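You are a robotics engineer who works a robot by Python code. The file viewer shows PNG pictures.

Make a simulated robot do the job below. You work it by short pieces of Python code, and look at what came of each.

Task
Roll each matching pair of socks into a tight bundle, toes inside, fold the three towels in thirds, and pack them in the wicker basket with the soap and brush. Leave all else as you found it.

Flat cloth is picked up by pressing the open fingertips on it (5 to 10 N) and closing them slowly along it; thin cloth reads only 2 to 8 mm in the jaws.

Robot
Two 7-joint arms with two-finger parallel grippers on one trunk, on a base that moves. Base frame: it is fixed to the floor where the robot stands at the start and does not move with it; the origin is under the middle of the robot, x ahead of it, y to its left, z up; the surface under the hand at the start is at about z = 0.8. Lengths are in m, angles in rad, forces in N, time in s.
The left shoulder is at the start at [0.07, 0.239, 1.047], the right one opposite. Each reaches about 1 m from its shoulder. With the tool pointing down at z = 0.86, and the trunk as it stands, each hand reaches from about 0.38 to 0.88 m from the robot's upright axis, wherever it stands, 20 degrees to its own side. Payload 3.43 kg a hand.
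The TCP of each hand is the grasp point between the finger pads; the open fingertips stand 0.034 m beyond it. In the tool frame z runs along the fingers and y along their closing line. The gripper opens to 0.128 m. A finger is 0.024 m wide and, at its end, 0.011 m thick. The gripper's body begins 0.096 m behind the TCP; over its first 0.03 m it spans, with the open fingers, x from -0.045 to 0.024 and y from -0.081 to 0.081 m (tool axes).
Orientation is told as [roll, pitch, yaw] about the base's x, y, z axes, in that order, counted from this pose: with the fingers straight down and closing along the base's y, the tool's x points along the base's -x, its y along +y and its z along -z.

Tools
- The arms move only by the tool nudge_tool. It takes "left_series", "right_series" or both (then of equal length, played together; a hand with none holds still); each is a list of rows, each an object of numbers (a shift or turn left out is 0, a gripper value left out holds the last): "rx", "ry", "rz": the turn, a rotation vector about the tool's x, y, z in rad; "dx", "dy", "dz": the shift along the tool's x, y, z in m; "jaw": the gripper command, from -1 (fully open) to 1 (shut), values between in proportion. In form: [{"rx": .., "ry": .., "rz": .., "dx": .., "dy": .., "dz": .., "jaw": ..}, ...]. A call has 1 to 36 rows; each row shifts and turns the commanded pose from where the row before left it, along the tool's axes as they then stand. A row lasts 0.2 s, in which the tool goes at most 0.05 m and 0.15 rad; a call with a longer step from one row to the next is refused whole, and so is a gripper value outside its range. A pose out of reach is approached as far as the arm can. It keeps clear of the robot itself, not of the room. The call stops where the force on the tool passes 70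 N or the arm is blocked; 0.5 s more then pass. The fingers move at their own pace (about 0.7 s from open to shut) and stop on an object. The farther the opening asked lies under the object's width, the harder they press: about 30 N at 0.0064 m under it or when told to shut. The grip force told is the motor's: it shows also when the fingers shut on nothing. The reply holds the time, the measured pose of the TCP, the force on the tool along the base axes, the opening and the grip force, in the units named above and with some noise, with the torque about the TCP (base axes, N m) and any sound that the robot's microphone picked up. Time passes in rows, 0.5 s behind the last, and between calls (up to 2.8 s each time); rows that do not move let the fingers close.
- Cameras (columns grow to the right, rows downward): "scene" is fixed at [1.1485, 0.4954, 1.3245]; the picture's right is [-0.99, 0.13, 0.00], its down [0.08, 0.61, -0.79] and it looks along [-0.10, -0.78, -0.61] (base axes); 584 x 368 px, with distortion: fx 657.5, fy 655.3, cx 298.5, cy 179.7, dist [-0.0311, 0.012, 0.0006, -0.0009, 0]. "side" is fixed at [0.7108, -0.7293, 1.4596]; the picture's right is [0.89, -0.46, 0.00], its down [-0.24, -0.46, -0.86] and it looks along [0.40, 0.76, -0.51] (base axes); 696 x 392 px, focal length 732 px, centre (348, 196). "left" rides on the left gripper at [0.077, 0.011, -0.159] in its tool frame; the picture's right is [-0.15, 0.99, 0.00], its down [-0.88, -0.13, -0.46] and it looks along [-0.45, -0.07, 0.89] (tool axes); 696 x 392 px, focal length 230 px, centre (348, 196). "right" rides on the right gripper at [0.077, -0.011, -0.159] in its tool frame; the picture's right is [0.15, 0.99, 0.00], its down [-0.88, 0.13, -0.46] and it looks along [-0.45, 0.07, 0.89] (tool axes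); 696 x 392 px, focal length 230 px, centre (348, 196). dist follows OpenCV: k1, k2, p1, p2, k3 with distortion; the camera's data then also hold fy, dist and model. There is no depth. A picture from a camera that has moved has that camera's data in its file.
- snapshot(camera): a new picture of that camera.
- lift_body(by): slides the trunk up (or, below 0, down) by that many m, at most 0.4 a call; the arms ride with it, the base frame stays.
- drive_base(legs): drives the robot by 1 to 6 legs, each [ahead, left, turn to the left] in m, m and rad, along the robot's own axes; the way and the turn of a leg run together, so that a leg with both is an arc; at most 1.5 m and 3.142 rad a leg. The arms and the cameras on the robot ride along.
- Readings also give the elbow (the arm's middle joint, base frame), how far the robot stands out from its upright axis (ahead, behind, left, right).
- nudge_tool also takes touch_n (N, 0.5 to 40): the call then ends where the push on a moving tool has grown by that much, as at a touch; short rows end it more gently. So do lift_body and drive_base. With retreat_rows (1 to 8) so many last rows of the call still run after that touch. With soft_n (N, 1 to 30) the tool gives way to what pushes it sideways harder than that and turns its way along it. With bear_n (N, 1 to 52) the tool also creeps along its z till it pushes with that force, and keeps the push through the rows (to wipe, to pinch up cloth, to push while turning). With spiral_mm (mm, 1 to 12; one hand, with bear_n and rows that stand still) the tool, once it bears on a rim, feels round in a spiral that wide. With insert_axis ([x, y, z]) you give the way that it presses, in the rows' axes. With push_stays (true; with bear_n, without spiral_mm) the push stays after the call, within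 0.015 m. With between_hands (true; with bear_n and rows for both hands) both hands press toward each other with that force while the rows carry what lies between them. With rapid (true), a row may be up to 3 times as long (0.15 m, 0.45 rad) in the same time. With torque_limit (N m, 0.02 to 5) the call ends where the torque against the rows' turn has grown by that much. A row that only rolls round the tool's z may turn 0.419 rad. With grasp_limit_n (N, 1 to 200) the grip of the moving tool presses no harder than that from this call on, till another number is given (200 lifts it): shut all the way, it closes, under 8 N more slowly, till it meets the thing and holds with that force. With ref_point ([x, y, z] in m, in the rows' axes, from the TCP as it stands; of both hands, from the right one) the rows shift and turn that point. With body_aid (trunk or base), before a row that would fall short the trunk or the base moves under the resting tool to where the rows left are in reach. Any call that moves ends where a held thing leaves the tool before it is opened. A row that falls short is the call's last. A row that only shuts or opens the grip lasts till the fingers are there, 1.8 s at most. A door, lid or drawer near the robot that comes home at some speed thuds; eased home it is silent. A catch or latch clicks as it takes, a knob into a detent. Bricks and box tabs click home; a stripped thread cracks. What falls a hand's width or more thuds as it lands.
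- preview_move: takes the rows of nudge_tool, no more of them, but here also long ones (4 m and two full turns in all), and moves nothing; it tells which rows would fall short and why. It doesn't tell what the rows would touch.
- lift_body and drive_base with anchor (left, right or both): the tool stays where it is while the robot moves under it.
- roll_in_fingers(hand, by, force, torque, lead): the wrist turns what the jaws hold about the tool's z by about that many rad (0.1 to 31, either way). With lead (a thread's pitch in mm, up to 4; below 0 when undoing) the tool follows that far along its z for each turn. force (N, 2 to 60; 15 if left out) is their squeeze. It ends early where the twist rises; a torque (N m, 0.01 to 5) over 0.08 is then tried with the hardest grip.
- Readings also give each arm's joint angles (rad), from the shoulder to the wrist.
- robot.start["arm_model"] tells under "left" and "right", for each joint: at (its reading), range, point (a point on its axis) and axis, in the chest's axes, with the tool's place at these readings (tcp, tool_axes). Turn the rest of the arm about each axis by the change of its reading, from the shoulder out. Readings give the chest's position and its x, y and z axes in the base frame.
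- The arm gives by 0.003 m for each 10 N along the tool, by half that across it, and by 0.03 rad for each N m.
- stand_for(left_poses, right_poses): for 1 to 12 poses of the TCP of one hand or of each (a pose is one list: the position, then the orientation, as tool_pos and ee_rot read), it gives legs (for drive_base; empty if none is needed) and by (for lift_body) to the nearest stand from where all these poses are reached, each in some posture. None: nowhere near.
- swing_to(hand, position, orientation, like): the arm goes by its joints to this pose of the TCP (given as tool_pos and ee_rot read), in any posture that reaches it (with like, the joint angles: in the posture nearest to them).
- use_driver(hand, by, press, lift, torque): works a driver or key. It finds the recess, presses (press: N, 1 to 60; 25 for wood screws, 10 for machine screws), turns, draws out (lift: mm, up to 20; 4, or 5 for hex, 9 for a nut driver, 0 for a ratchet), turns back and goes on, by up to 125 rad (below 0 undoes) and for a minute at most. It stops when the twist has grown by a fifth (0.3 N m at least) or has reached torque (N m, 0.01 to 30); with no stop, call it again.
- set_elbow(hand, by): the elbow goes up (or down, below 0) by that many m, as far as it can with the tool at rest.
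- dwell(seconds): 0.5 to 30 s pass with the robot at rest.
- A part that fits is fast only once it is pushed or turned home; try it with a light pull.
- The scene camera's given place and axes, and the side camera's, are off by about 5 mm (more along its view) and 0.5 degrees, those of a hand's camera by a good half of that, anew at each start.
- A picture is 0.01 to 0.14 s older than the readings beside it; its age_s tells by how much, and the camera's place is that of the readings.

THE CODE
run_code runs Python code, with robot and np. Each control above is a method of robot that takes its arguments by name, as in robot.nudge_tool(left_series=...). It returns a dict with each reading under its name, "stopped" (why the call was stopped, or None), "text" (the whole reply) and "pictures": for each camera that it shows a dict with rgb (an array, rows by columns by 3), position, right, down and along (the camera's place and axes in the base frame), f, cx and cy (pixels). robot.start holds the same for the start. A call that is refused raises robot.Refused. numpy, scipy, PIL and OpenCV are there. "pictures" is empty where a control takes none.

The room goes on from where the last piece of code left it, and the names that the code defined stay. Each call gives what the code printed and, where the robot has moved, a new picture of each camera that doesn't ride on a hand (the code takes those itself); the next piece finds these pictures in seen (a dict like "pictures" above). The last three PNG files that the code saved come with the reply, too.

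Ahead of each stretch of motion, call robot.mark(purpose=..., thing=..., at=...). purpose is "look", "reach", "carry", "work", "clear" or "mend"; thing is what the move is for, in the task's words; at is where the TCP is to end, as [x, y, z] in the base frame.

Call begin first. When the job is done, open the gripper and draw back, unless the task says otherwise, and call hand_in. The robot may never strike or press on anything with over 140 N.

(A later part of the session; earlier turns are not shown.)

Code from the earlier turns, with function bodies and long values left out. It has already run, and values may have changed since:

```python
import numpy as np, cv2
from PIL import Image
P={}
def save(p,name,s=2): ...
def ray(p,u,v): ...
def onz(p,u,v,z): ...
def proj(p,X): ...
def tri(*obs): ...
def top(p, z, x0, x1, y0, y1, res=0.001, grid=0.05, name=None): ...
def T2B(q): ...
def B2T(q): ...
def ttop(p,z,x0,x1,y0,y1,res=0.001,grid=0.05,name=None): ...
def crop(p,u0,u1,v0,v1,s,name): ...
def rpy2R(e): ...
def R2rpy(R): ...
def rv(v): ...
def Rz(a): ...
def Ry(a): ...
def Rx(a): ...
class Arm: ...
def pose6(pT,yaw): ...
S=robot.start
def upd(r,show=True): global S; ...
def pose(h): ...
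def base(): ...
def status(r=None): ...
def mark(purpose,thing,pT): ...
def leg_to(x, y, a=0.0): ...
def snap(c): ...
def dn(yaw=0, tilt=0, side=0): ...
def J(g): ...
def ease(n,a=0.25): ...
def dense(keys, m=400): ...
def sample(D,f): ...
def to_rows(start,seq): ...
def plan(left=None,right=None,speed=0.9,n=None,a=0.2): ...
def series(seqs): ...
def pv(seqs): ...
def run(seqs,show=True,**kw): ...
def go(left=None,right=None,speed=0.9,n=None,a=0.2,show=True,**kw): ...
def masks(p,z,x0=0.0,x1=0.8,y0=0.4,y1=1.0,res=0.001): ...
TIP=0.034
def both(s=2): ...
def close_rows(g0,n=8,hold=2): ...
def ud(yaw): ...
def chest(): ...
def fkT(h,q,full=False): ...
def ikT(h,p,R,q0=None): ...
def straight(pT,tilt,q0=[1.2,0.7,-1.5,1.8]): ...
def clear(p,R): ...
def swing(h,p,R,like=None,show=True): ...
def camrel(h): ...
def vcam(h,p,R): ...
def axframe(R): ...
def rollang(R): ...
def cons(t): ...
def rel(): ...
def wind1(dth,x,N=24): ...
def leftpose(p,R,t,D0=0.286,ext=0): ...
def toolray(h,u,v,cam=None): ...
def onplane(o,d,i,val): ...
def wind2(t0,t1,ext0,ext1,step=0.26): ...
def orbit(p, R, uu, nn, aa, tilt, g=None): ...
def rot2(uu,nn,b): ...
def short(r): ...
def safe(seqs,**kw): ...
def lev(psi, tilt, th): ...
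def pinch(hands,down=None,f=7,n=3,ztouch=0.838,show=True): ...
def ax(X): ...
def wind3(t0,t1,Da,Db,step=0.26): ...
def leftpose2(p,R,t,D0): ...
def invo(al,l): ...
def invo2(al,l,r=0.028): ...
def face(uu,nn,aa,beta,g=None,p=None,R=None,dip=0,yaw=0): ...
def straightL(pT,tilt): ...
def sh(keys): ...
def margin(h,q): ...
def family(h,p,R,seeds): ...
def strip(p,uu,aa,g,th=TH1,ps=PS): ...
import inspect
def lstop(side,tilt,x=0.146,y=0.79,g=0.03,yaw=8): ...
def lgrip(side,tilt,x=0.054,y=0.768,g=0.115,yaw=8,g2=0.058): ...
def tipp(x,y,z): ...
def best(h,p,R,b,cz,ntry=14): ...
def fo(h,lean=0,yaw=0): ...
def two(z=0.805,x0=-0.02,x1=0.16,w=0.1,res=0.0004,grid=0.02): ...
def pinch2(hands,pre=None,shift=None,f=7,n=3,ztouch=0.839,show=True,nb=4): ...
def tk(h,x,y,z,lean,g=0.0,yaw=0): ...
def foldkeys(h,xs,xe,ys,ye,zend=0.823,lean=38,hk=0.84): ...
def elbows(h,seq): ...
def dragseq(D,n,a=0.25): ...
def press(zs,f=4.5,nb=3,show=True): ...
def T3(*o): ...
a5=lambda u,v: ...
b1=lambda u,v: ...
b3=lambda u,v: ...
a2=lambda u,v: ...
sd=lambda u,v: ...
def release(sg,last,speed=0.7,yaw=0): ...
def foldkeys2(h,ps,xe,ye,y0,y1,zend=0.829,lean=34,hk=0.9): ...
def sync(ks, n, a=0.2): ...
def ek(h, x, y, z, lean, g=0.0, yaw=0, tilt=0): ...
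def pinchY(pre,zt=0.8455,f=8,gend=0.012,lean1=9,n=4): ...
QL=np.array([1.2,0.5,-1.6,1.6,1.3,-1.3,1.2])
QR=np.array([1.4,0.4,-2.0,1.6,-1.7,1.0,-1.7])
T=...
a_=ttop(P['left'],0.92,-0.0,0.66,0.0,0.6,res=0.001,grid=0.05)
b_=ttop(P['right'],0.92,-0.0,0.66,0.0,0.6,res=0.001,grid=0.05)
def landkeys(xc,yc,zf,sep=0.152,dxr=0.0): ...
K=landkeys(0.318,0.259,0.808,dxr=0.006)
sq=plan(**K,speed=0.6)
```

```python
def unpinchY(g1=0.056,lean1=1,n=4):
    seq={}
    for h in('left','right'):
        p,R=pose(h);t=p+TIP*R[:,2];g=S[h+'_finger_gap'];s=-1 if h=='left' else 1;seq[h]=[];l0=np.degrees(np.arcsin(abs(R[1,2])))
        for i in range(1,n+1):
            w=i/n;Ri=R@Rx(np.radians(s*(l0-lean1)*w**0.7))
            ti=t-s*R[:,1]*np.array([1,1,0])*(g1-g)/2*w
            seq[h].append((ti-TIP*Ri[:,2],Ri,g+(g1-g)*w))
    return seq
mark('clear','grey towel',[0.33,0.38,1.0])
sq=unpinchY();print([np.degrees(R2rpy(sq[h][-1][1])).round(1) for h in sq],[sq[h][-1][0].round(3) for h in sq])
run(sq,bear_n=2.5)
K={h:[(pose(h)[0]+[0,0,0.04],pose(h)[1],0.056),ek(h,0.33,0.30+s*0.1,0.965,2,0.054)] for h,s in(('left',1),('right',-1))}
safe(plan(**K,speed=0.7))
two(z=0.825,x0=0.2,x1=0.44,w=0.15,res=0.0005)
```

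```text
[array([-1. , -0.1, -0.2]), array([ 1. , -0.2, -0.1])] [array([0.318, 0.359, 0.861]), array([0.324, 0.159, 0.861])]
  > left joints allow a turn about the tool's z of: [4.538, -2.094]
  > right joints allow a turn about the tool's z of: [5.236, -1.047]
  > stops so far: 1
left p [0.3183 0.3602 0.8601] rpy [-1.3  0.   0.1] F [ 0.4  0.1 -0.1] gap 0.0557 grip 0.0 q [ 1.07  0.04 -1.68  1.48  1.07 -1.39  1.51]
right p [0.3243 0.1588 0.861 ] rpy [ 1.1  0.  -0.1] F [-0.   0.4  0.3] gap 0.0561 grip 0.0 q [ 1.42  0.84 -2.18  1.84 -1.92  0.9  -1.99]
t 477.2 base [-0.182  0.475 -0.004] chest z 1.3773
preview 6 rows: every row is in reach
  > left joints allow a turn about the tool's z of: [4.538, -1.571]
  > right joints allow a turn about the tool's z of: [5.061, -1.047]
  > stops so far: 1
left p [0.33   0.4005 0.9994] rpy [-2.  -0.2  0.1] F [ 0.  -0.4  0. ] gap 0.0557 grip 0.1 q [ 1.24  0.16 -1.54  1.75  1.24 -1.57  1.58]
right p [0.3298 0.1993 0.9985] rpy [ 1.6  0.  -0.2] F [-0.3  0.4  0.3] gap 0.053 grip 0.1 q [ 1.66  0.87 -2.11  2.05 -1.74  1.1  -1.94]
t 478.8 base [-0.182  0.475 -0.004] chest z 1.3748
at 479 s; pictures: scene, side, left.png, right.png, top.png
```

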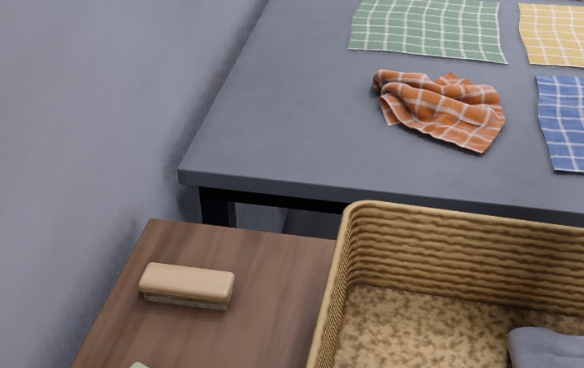

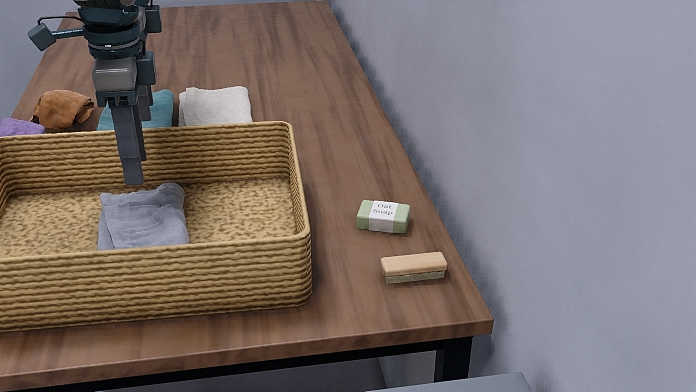

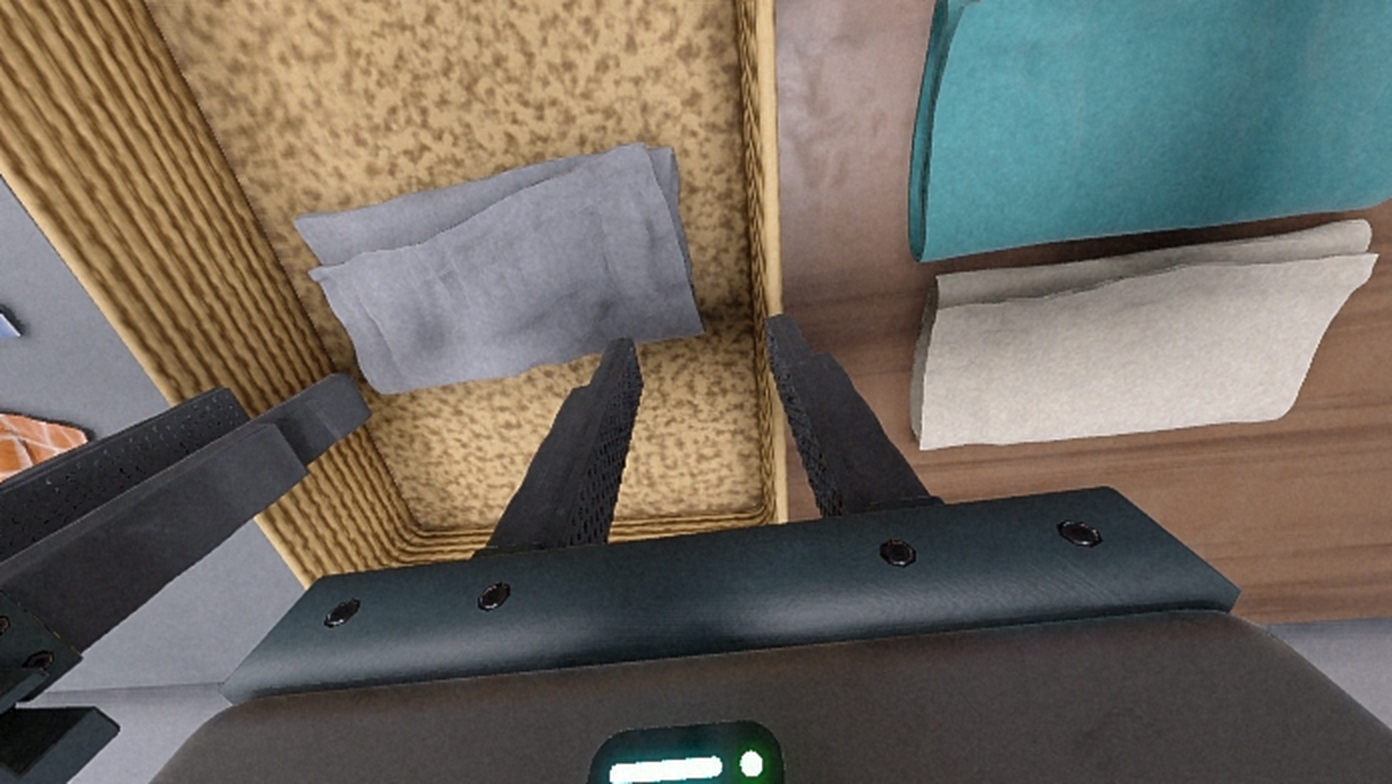

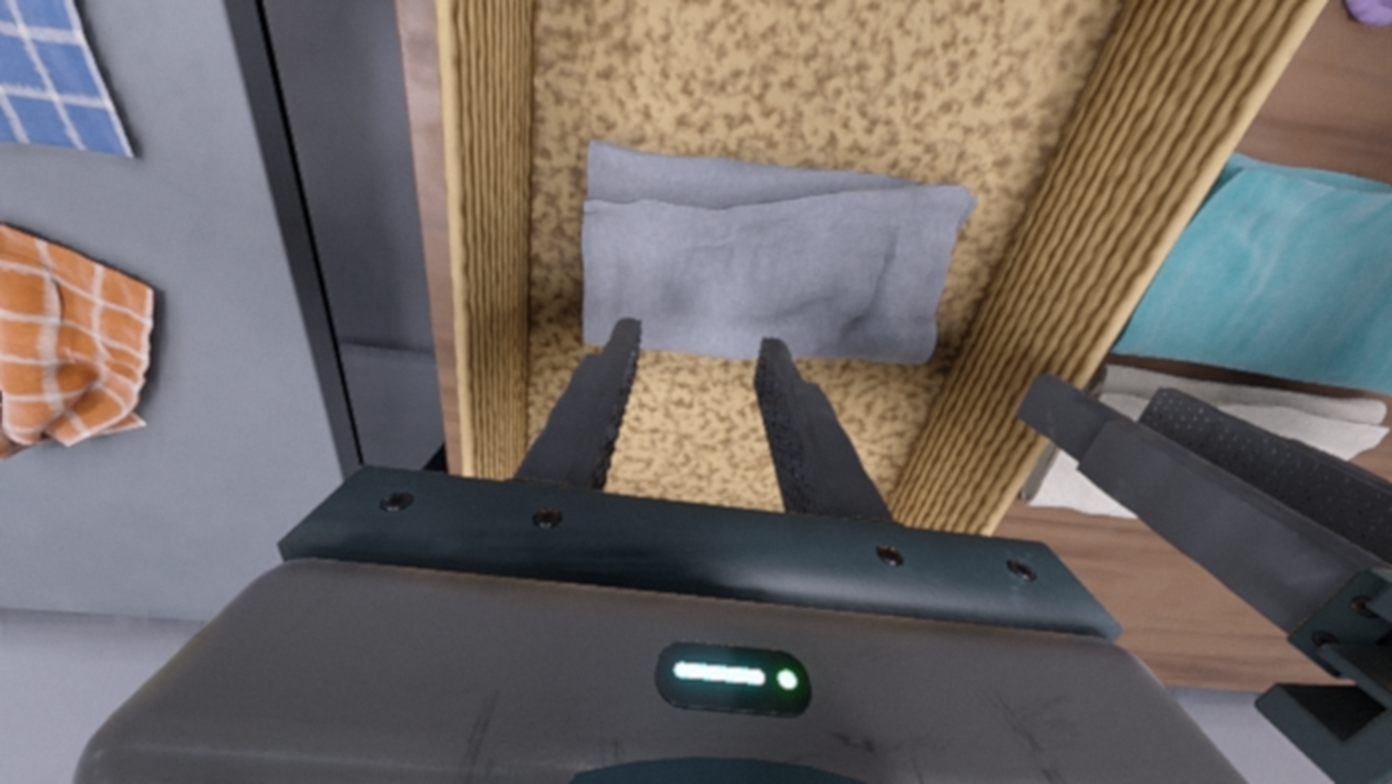

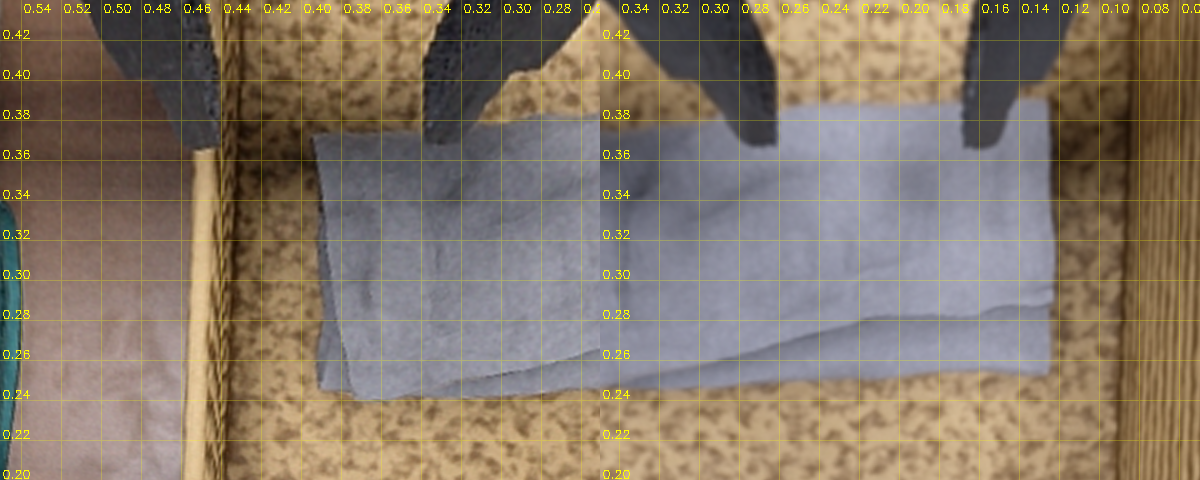

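```python
K={'left':[ek('left',0.30,0.62,0.975,2,0.052),ek('left',0.277,0.775,0.90,1,0.052),ek('left',0.275,0.787,0.838,1,0.052)],
   'right':[ek('right',0.30,0.42,0.985,2,0.052),ek('right',0.277,0.575,0.92,1,0.052),ek('right',0.275,0.592,0.838,1,0.052)]}
sq=plan(**K,speed=0.85)
print([round(a[0][1]-b[0][1],3) for a,b in zip(sq['left'],sq['right'])])
print([(round(b[0][1],3),round(b[0][2]-TIP,3)) for b in sq['right']])
mark('reach','teal towel',K['left'][-1][0])
safe(sq)
two(z=0.816,x0=0.16,x1=0.40,w=0.1,res=0.0004)
```

```text
[np.float64(0.201), np.float64(0.201), np.float64(0.2), np.float64(0.199), np.float64(0.198), np.float64(0.196), np.float64(0.195), np.float64(0.193), np.float64(0.192), np.float64(0.191), np.float64(0.19), np.float64(0.195), np.float64(0.196), np.float64(0.196), np.float64(0.196)]
[(np.float64(0.206), np.float64(0.966)), (np.float64(0.225), np.float64(0.971)), (np.float64(0.258), np.float64(0.977)), (np.float64(0.298), np.float64(0.981)), (np.float64(0.337), np.float64(0.984)), (np.float64(0.377), np.float64(0.985)), (np.float64(0.417), np.float64(0.985)), (np.float64(0.457), np.float64(0.981)), (np.float64(0.495), np.float64(0.97)), (np.float64(0.532), np.float64(0.955)), (np.float64(0.564), np.float64(0.933)), (np.float64(0.583), np.float64(0.898)), (np.float64(0.59), np.float64(0.865)), (np.float64(0.591), np.float64(0.845)), (np.float64(0.591), np.float64(0.838))]
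preview 15 rows: every row is in reach
  > left joints allow a turn about the tool's z of: [4.363, -2.094]
  > right joints allow a turn about the tool's z of: [5.061, -1.571]
  > stops so far: 1
left p [0.2753 0.7879 0.8738] rpy [-0.8 -0.1 -0.1] F [ 0.6  0.6 -0.2] gap 0.0526 grip 0.2 q [ 1.01  1.01 -1.64  2.02  1.04 -1.22  1.11]
right p [0.2725 0.5917 0.8733] rpy [ 1.2 -0.2  0.2] F [0.  0.3 0.4] gap 0.053 grip 0.0 q [ 1.33 -0.05 -2.05  1.61 -1.87  1.11 -1.36]
t 483.3 base [-0.182  0.475 -0.004] chest z 1.3778
at 483 s; pictures: scene, side, left.png, right.png, top.png
```

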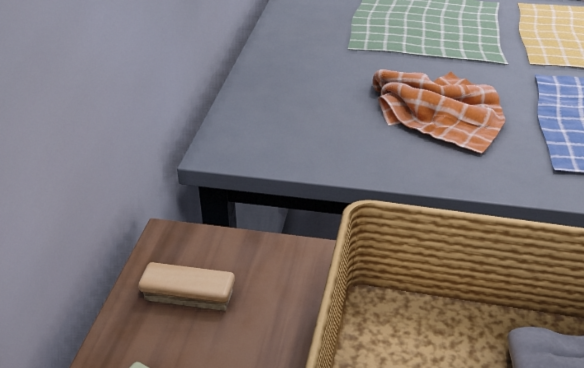

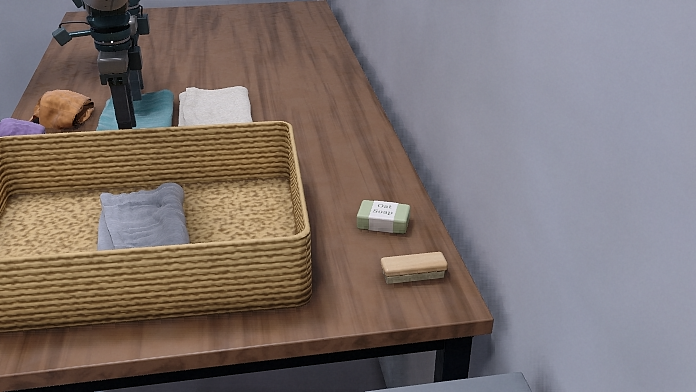

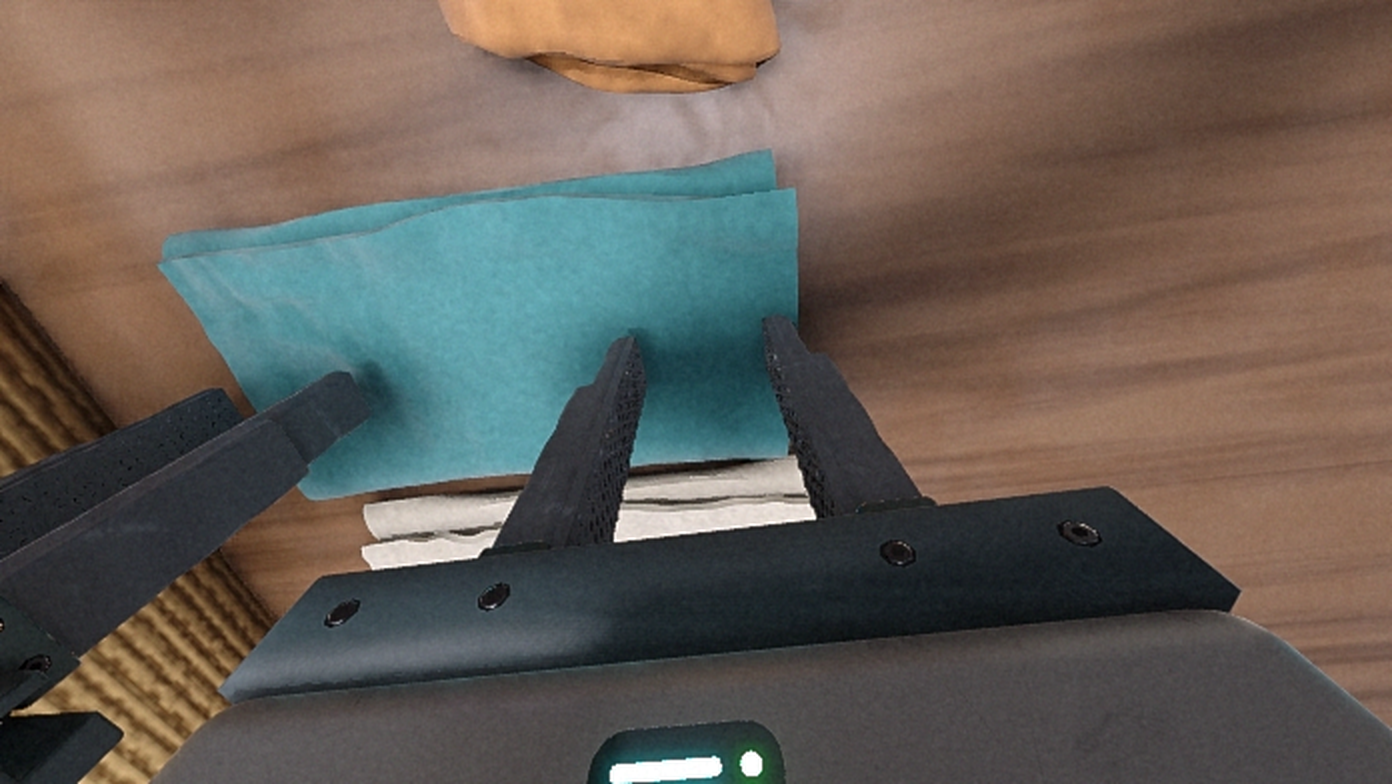

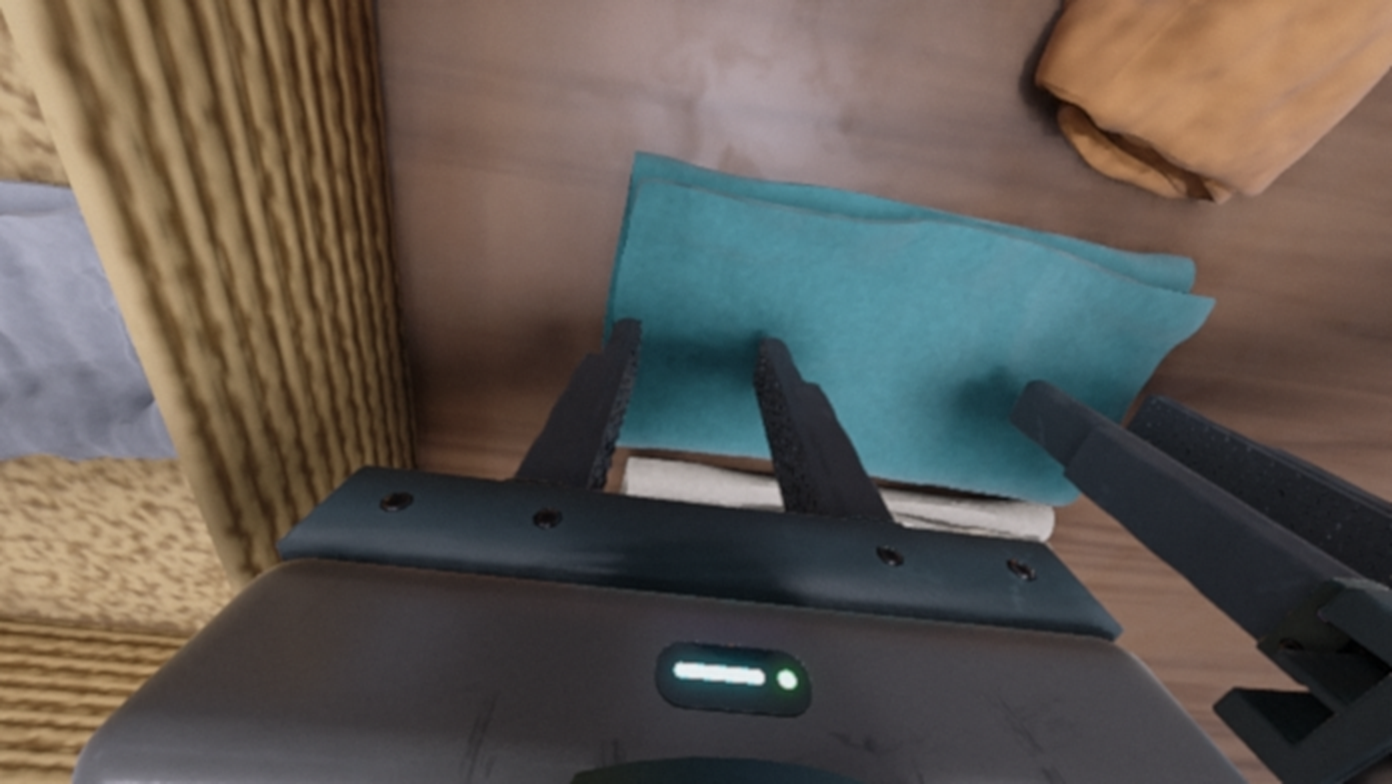

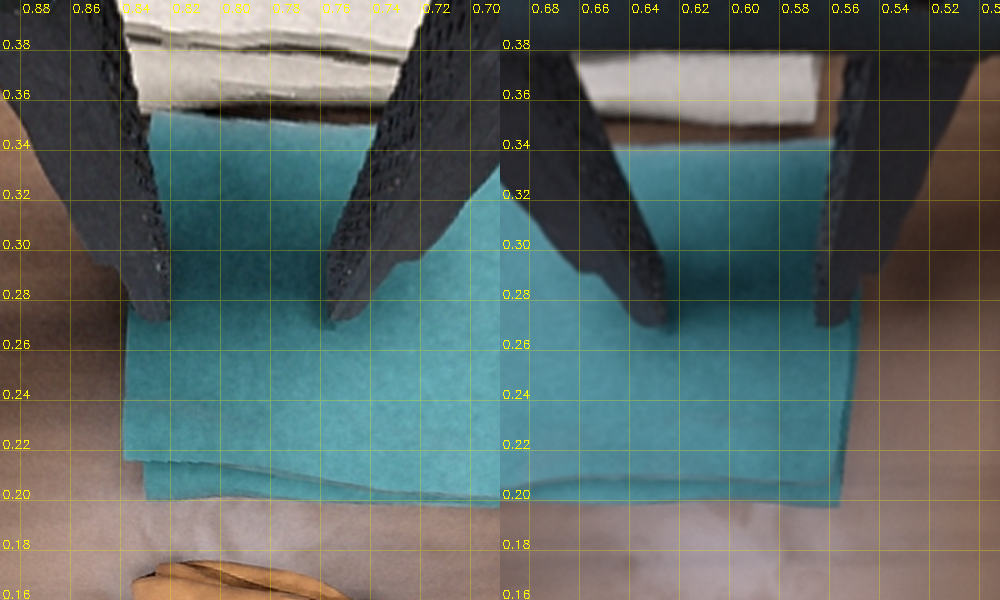

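```python
import inspect
status()
both()
```

```text
left p [0.2753 0.7879 0.8738] rpy [-0.8 -0.1 -0.1] F [ 0.6  0.6 -0.2] gap 0.0526 grip 0.2 q [ 1.01  1.01 -1.64  2.02  1.04 -1.22  1.11]
right p [0.2725 0.5917 0.8733] rpy [ 1.2 -0.2  0.2] F [0.  0.3 0.4] gap 0.053 grip 0.0 q [ 1.33 -0.05 -2.05  1.61 -1.87  1.11 -1.36]
t 483.3 base [-0.182  0.475 -0.004] chest z 1.3778
at 483 s; pictures: left.png, right.png
```

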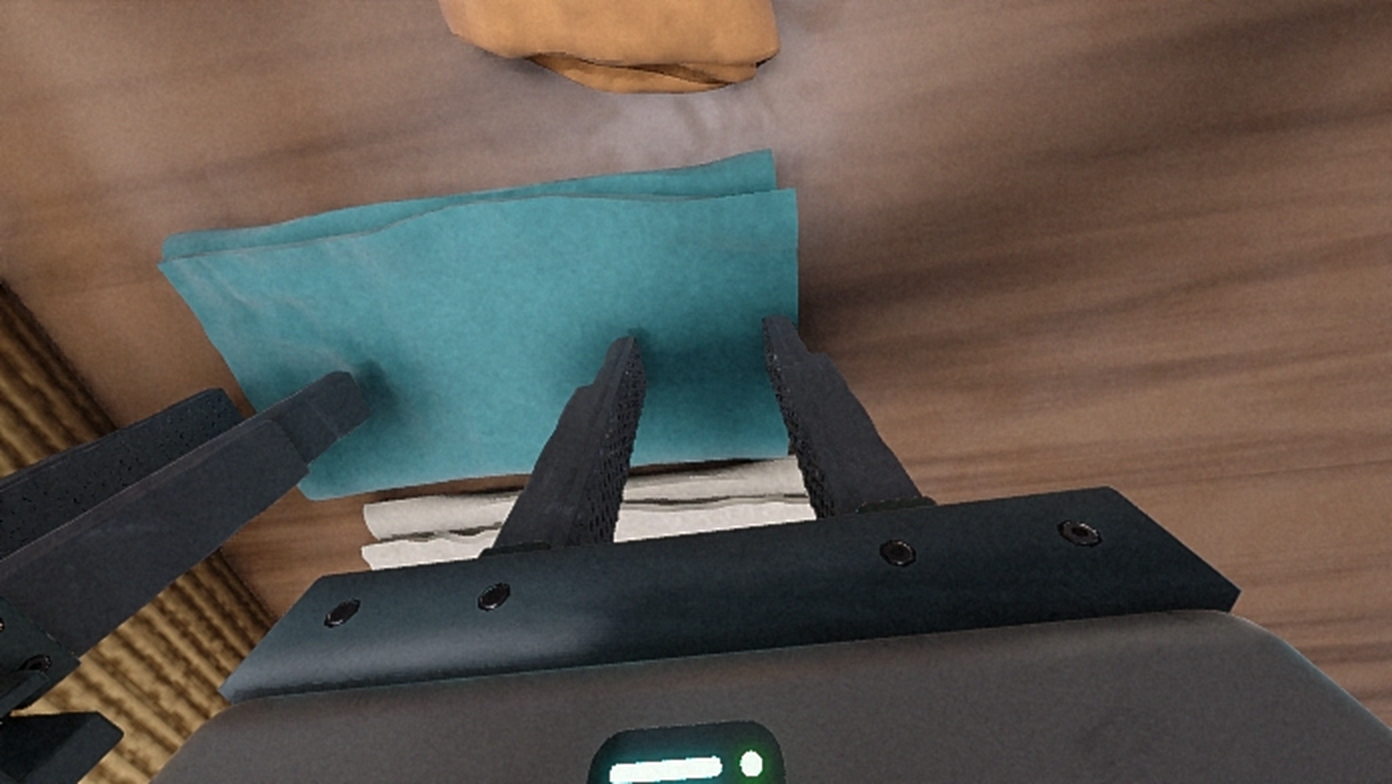

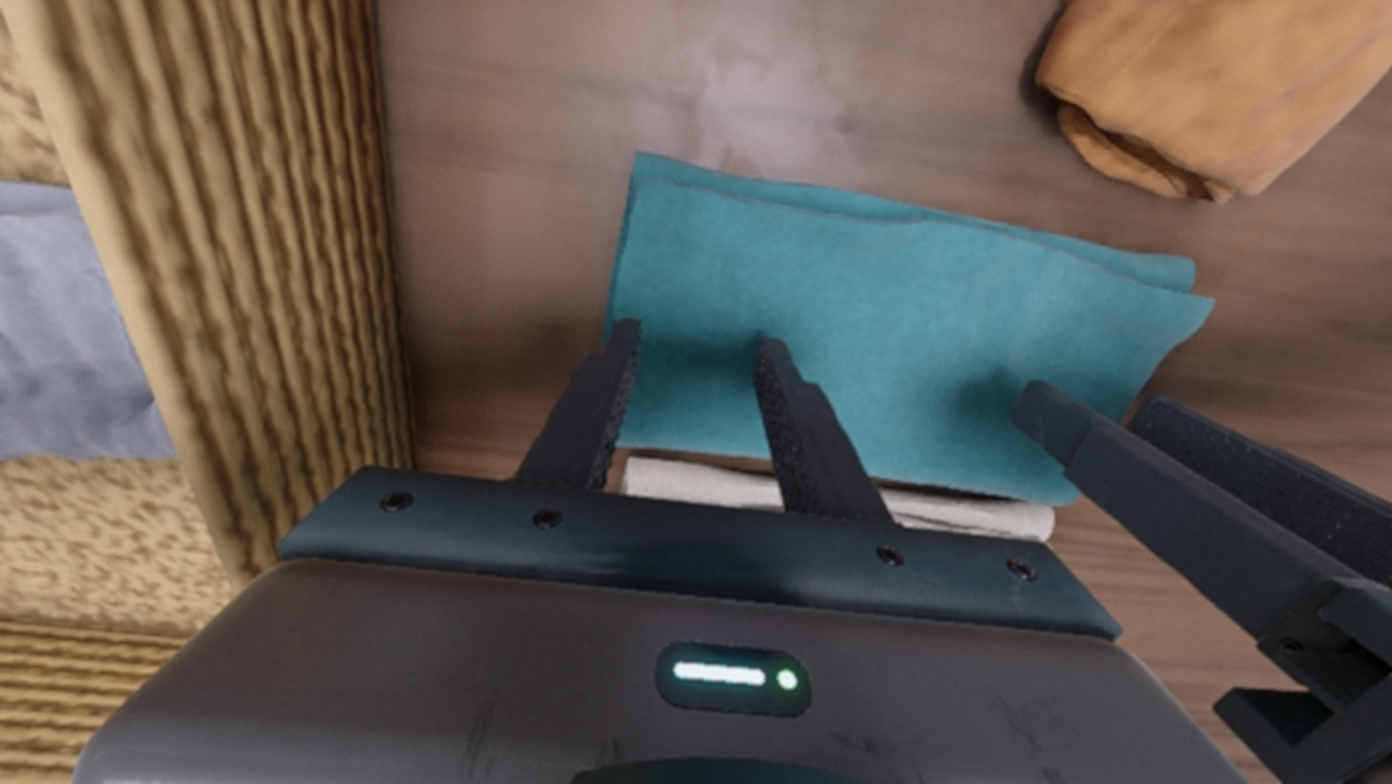

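```python
mark('work','teal towel',[0.274,0.70,0.84])
sq=pinchY({'left':[0,0],'right':[0,0]})
r=run(sq,bear_n=8)
both()
```

```text
> left joints allow a turn about the tool's z of: [4.363, -2.094]
  > right joints allow a turn about the tool's z of: [5.061, -1.571]
  > stops so far: 1
left p [0.2757 0.7878 0.8437] rpy [-0.6 -0.1 -0.1] F [-0.7  0.8  8.3] gap 0.0526 grip 0.0 q [ 0.96  0.98 -1.64  1.95  1.01 -1.18  1.1 ]
right p [0.273  0.5917 0.8444] rpy [ 1.1 -0.2  0.2] F [-1.  -0.1  8.2] gap 0.0506 grip 0.9 q [ 1.28 -0.07 -2.07  1.54 -1.89  1.08 -1.39]
t 485.0 base [-0.182  0.475 -0.004] chest z 1.3778
  > left joints allow a turn about the tool's z of: [4.363, -2.094]
  > right joints allow a turn about the tool's z of: [5.061, -1.745]
  > stops so far: 1
left p [0.2758 0.7729 0.8453] rpy [-8.4 -0.2 -0.1] F [-0.1  3.   8.8] gap 0.0121 grip 28.4 q [ 0.93  1.01 -1.61  1.94  1.09 -1.05  1.02]
right p [0.2732 0.6056 0.8455] rpy [ 9.  -0.3  0.3] F [ 1.  -2.6  8.3] gap 0.0123 grip 29.0 q [ 1.26 -0.01 -2.04  1.58 -1.96  0.98 -1.38]
t 487.1 base [-0.182  0.475 -0.004] chest z 1.3779
at 487 s; pictures: scene, side, left.png, right.png
```

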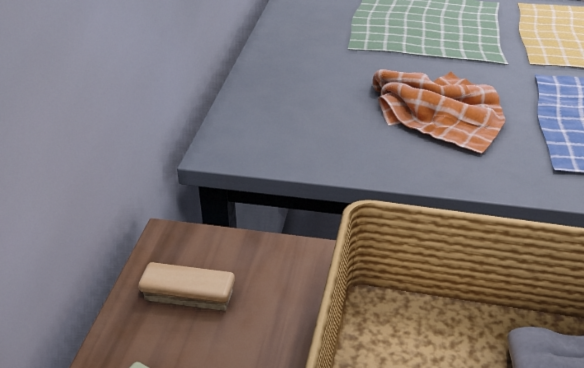

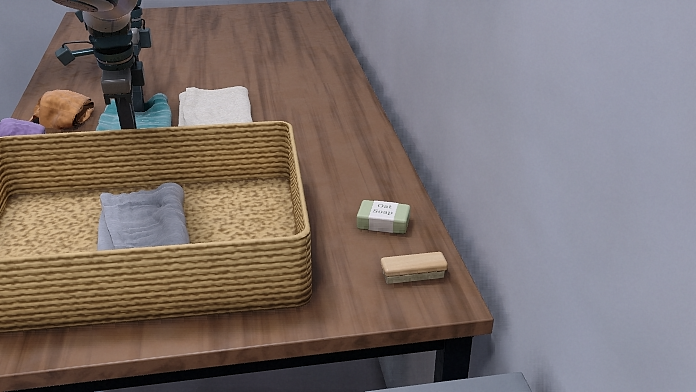

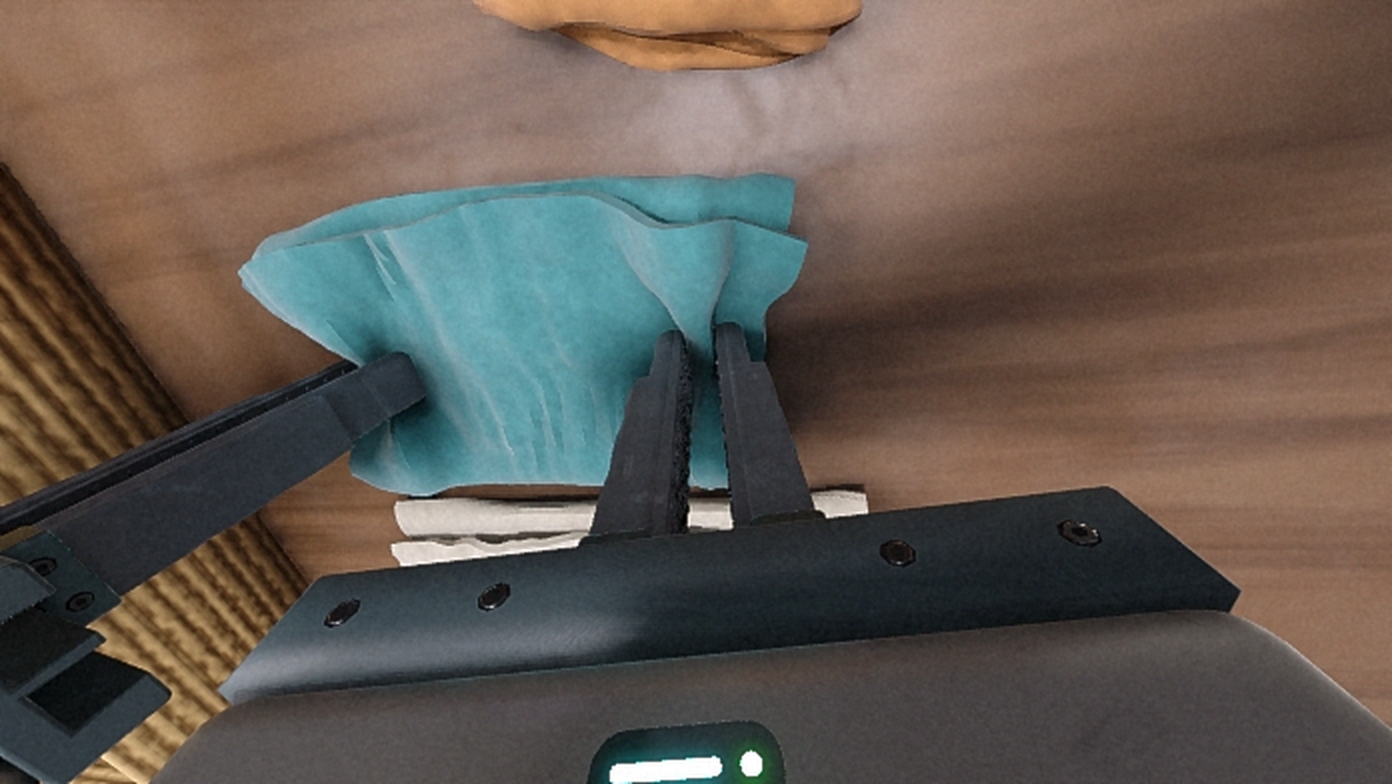

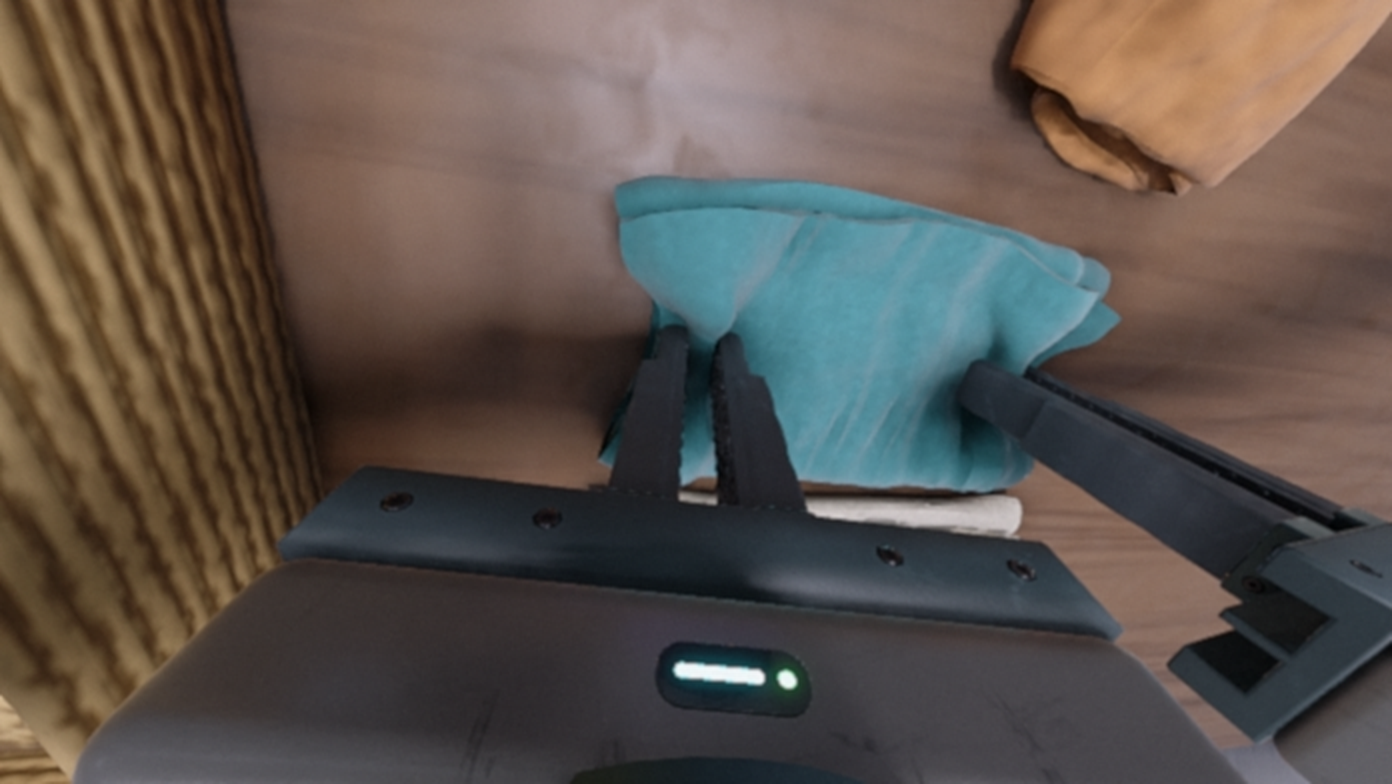

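```python
mark('carry','teal towel',[0.318,0.259,0.89])
K={h:[ek(h,0.275,0.689+s*0.074,0.86,14),ek(h,0.29,0.675+s*0.069,0.95,18),ek(h,0.305,0.63+s*0.068,1.0,19)] for h,s in(('left',1),('right',-1))}
r=safe(plan(**K,speed=0.6))
both()
```

```text
preview 9 rows: every row is in reach
  > left joints allow a turn about the tool's z of: [4.014, -1.92]
  > right joints allow a turn about the tool's z of: [4.887, -1.571]
  > stops so far: 1
left p [0.3058 0.71   1.0296] rpy [-19.4   0.3   0.1] F [-1.1 -0.5 -1.3] gap 0.011 grip 25.4 q [ 1.19  1.05 -1.45  2.13  1.47 -1.2   1.05]
right p [0.3051 0.5511 1.0297] rpy [18.9  0.1 -0.1] F [0.3 0.5 0.7] gap 0.0117 grip 26.0 q [ 1.52  0.27 -1.85  1.94 -1.78  0.99 -1.43]
t 489.9 base [-0.182  0.475 -0.004] chest z 1.3765
at 490 s; pictures: scene, side, left.png, right.png
```

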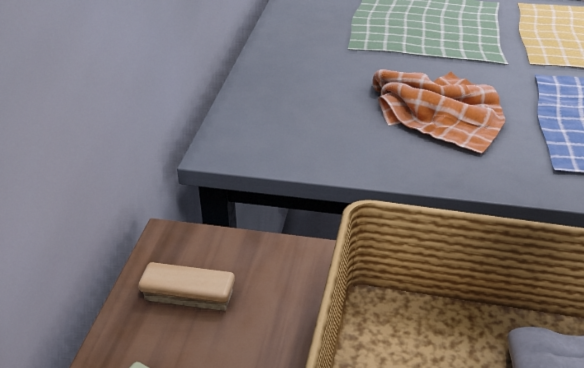

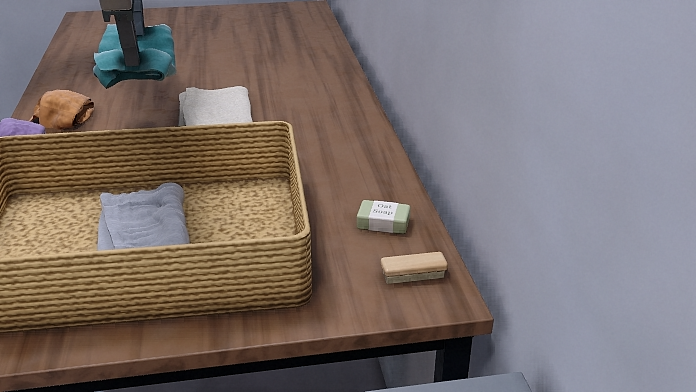

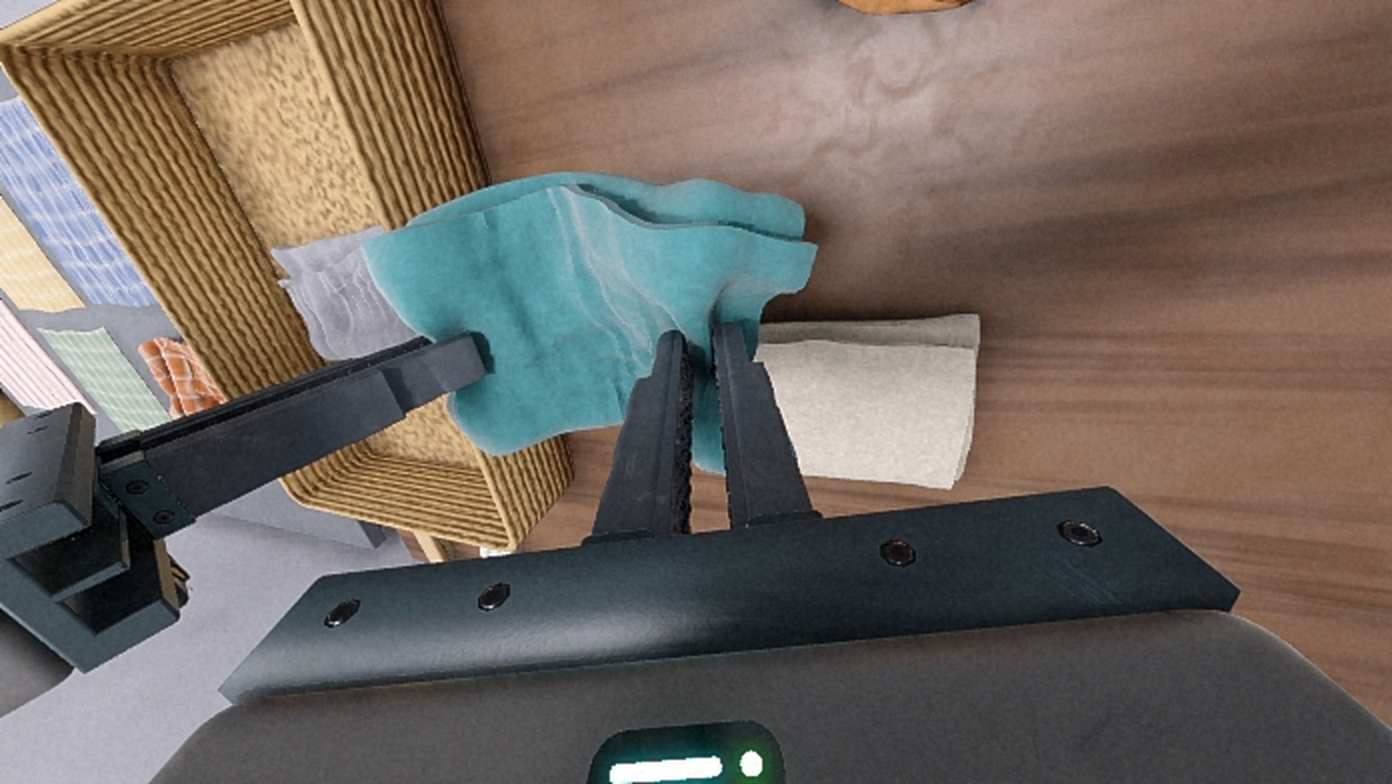

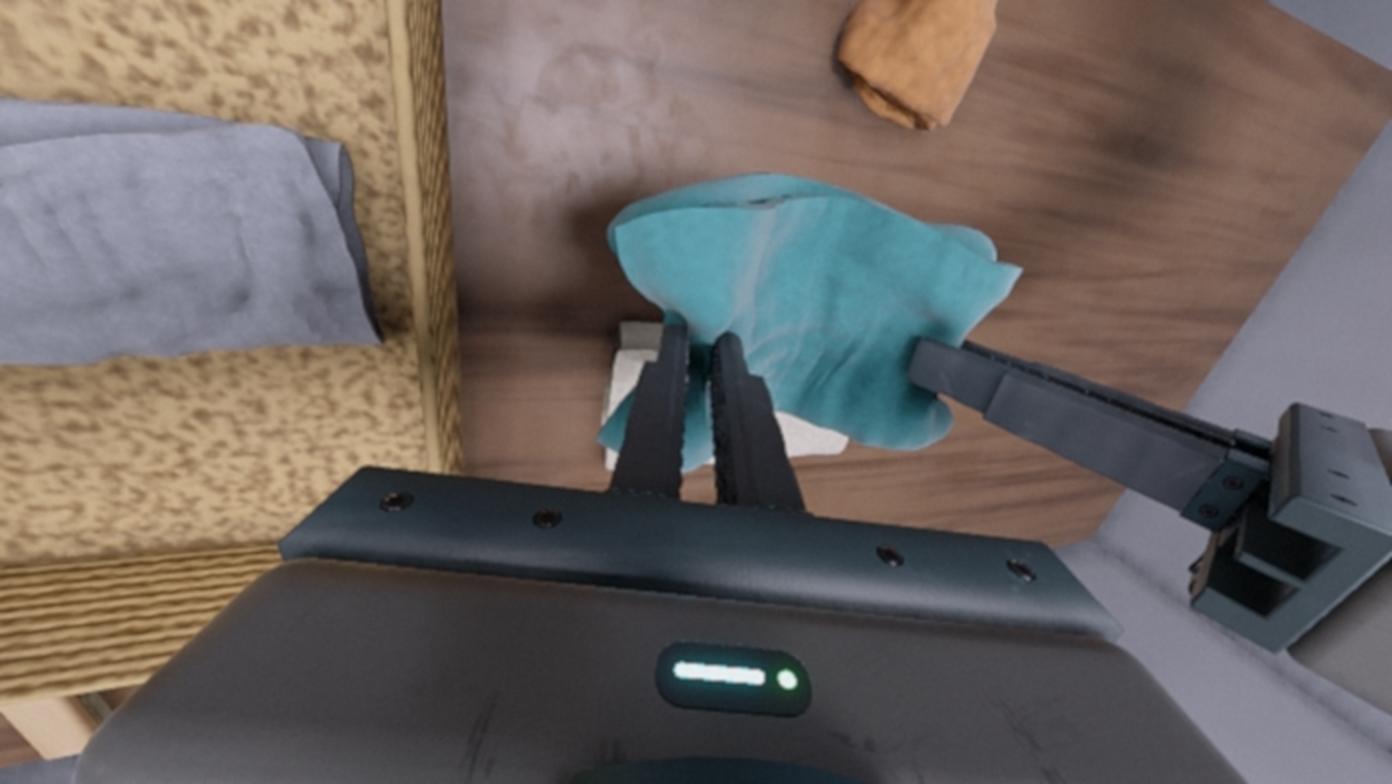

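```python
snap('side');crop(P['side'],70,210,0,110,7,'a.png')
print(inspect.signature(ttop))
im=ttop(P['right'],0.83,0.18,0.58,0.05,0.5,res=0.0006,grid=0.02);Image.fromarray(im).save('b.png')
im=ttop(P['left'],0.812,0.30,0.58,0.5,0.9,res=0.0005,grid=0.02);Image.fromarray(im).save('c.png')
```

```text
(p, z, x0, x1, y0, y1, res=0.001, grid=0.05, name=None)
at 490 s; pictures: a.png, b.png, c.png
```

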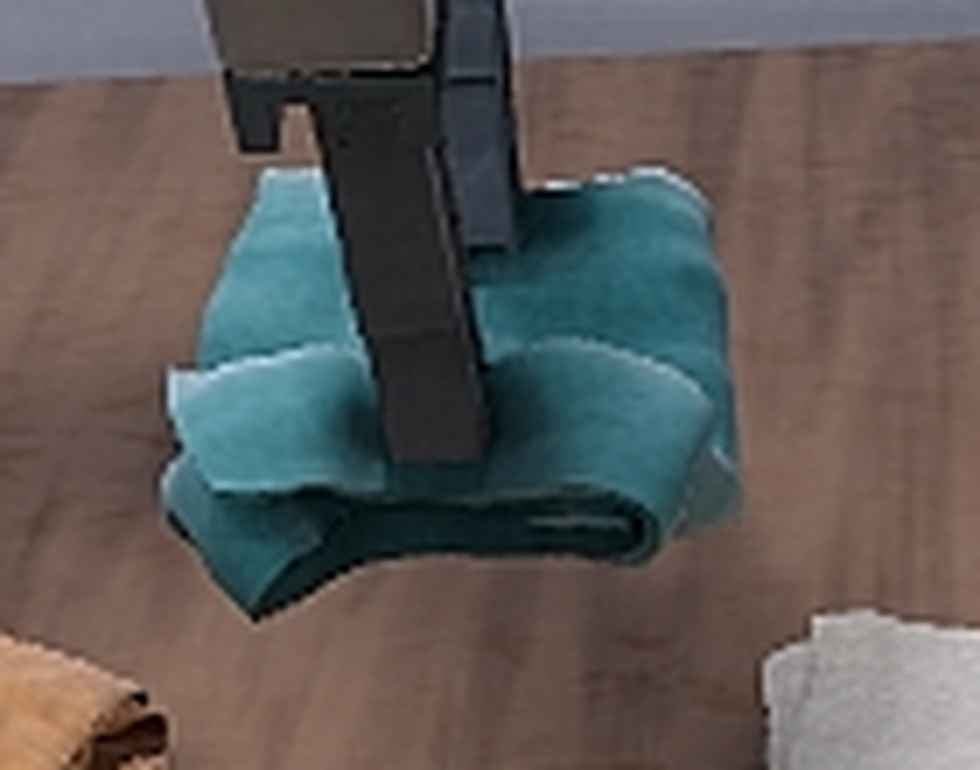

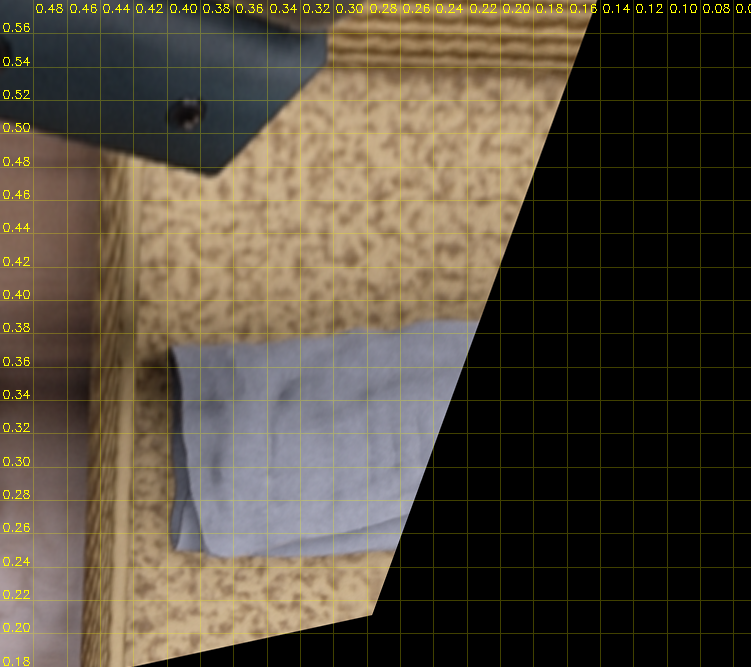

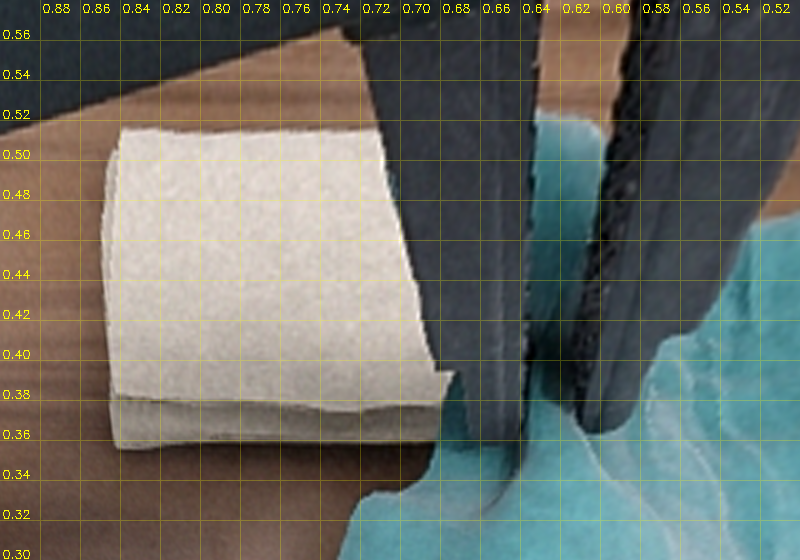

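```python
def landkeys2(xc,yc,zf,sep=0.152,drift=0.014):
    K={}
    for h,s in(('left',1),('right',-1)):
        K[h]=[ek(h,xc,yc+0.16+s*0.068,1.0,19),ek(h,xc,yc+0.02+s*0.068,0.985,18),ek(h,xc,yc-drift+s*0.071,0.93,15),ek(h,xc,yc-drift*0.7+s*(sep/2),zf+0.05,11),ek(h,xc,yc+s*(sep/2+0.002),zf+0.018,9)]
    return K
K=landkeys2(0.316,0.259,0.828)
r=safe(plan(**K,speed=0.6))
both()
```

```text
preview 22 rows: every row is in reach
  > left joints allow a turn about the tool's z of: [4.712, -2.094]
  > right joints allow a turn about the tool's z of: [5.236, -0.873]
  > stops so far: 1
left p [0.3142 0.3402 0.8782] rpy [-8.9  0.  -0.1] F [ 0.  -1.1  0.8] gap 0.011 grip 25.1 q [ 1.09  0.07 -1.68  1.54  1.1  -1.27  1.54]
right p [0.3168 0.1742 0.8777] rpy [9.4 0.  0. ] F [ 0.  -0.1  1.9] gap 0.0117 grip 26.4 q [ 1.37  0.93 -2.07  1.88 -1.84  0.85 -2.11]
t 494.9 base [-0.182  0.475 -0.004] chest z 1.3765
at 495 s; pictures: scene, side, left.png, right.png
```

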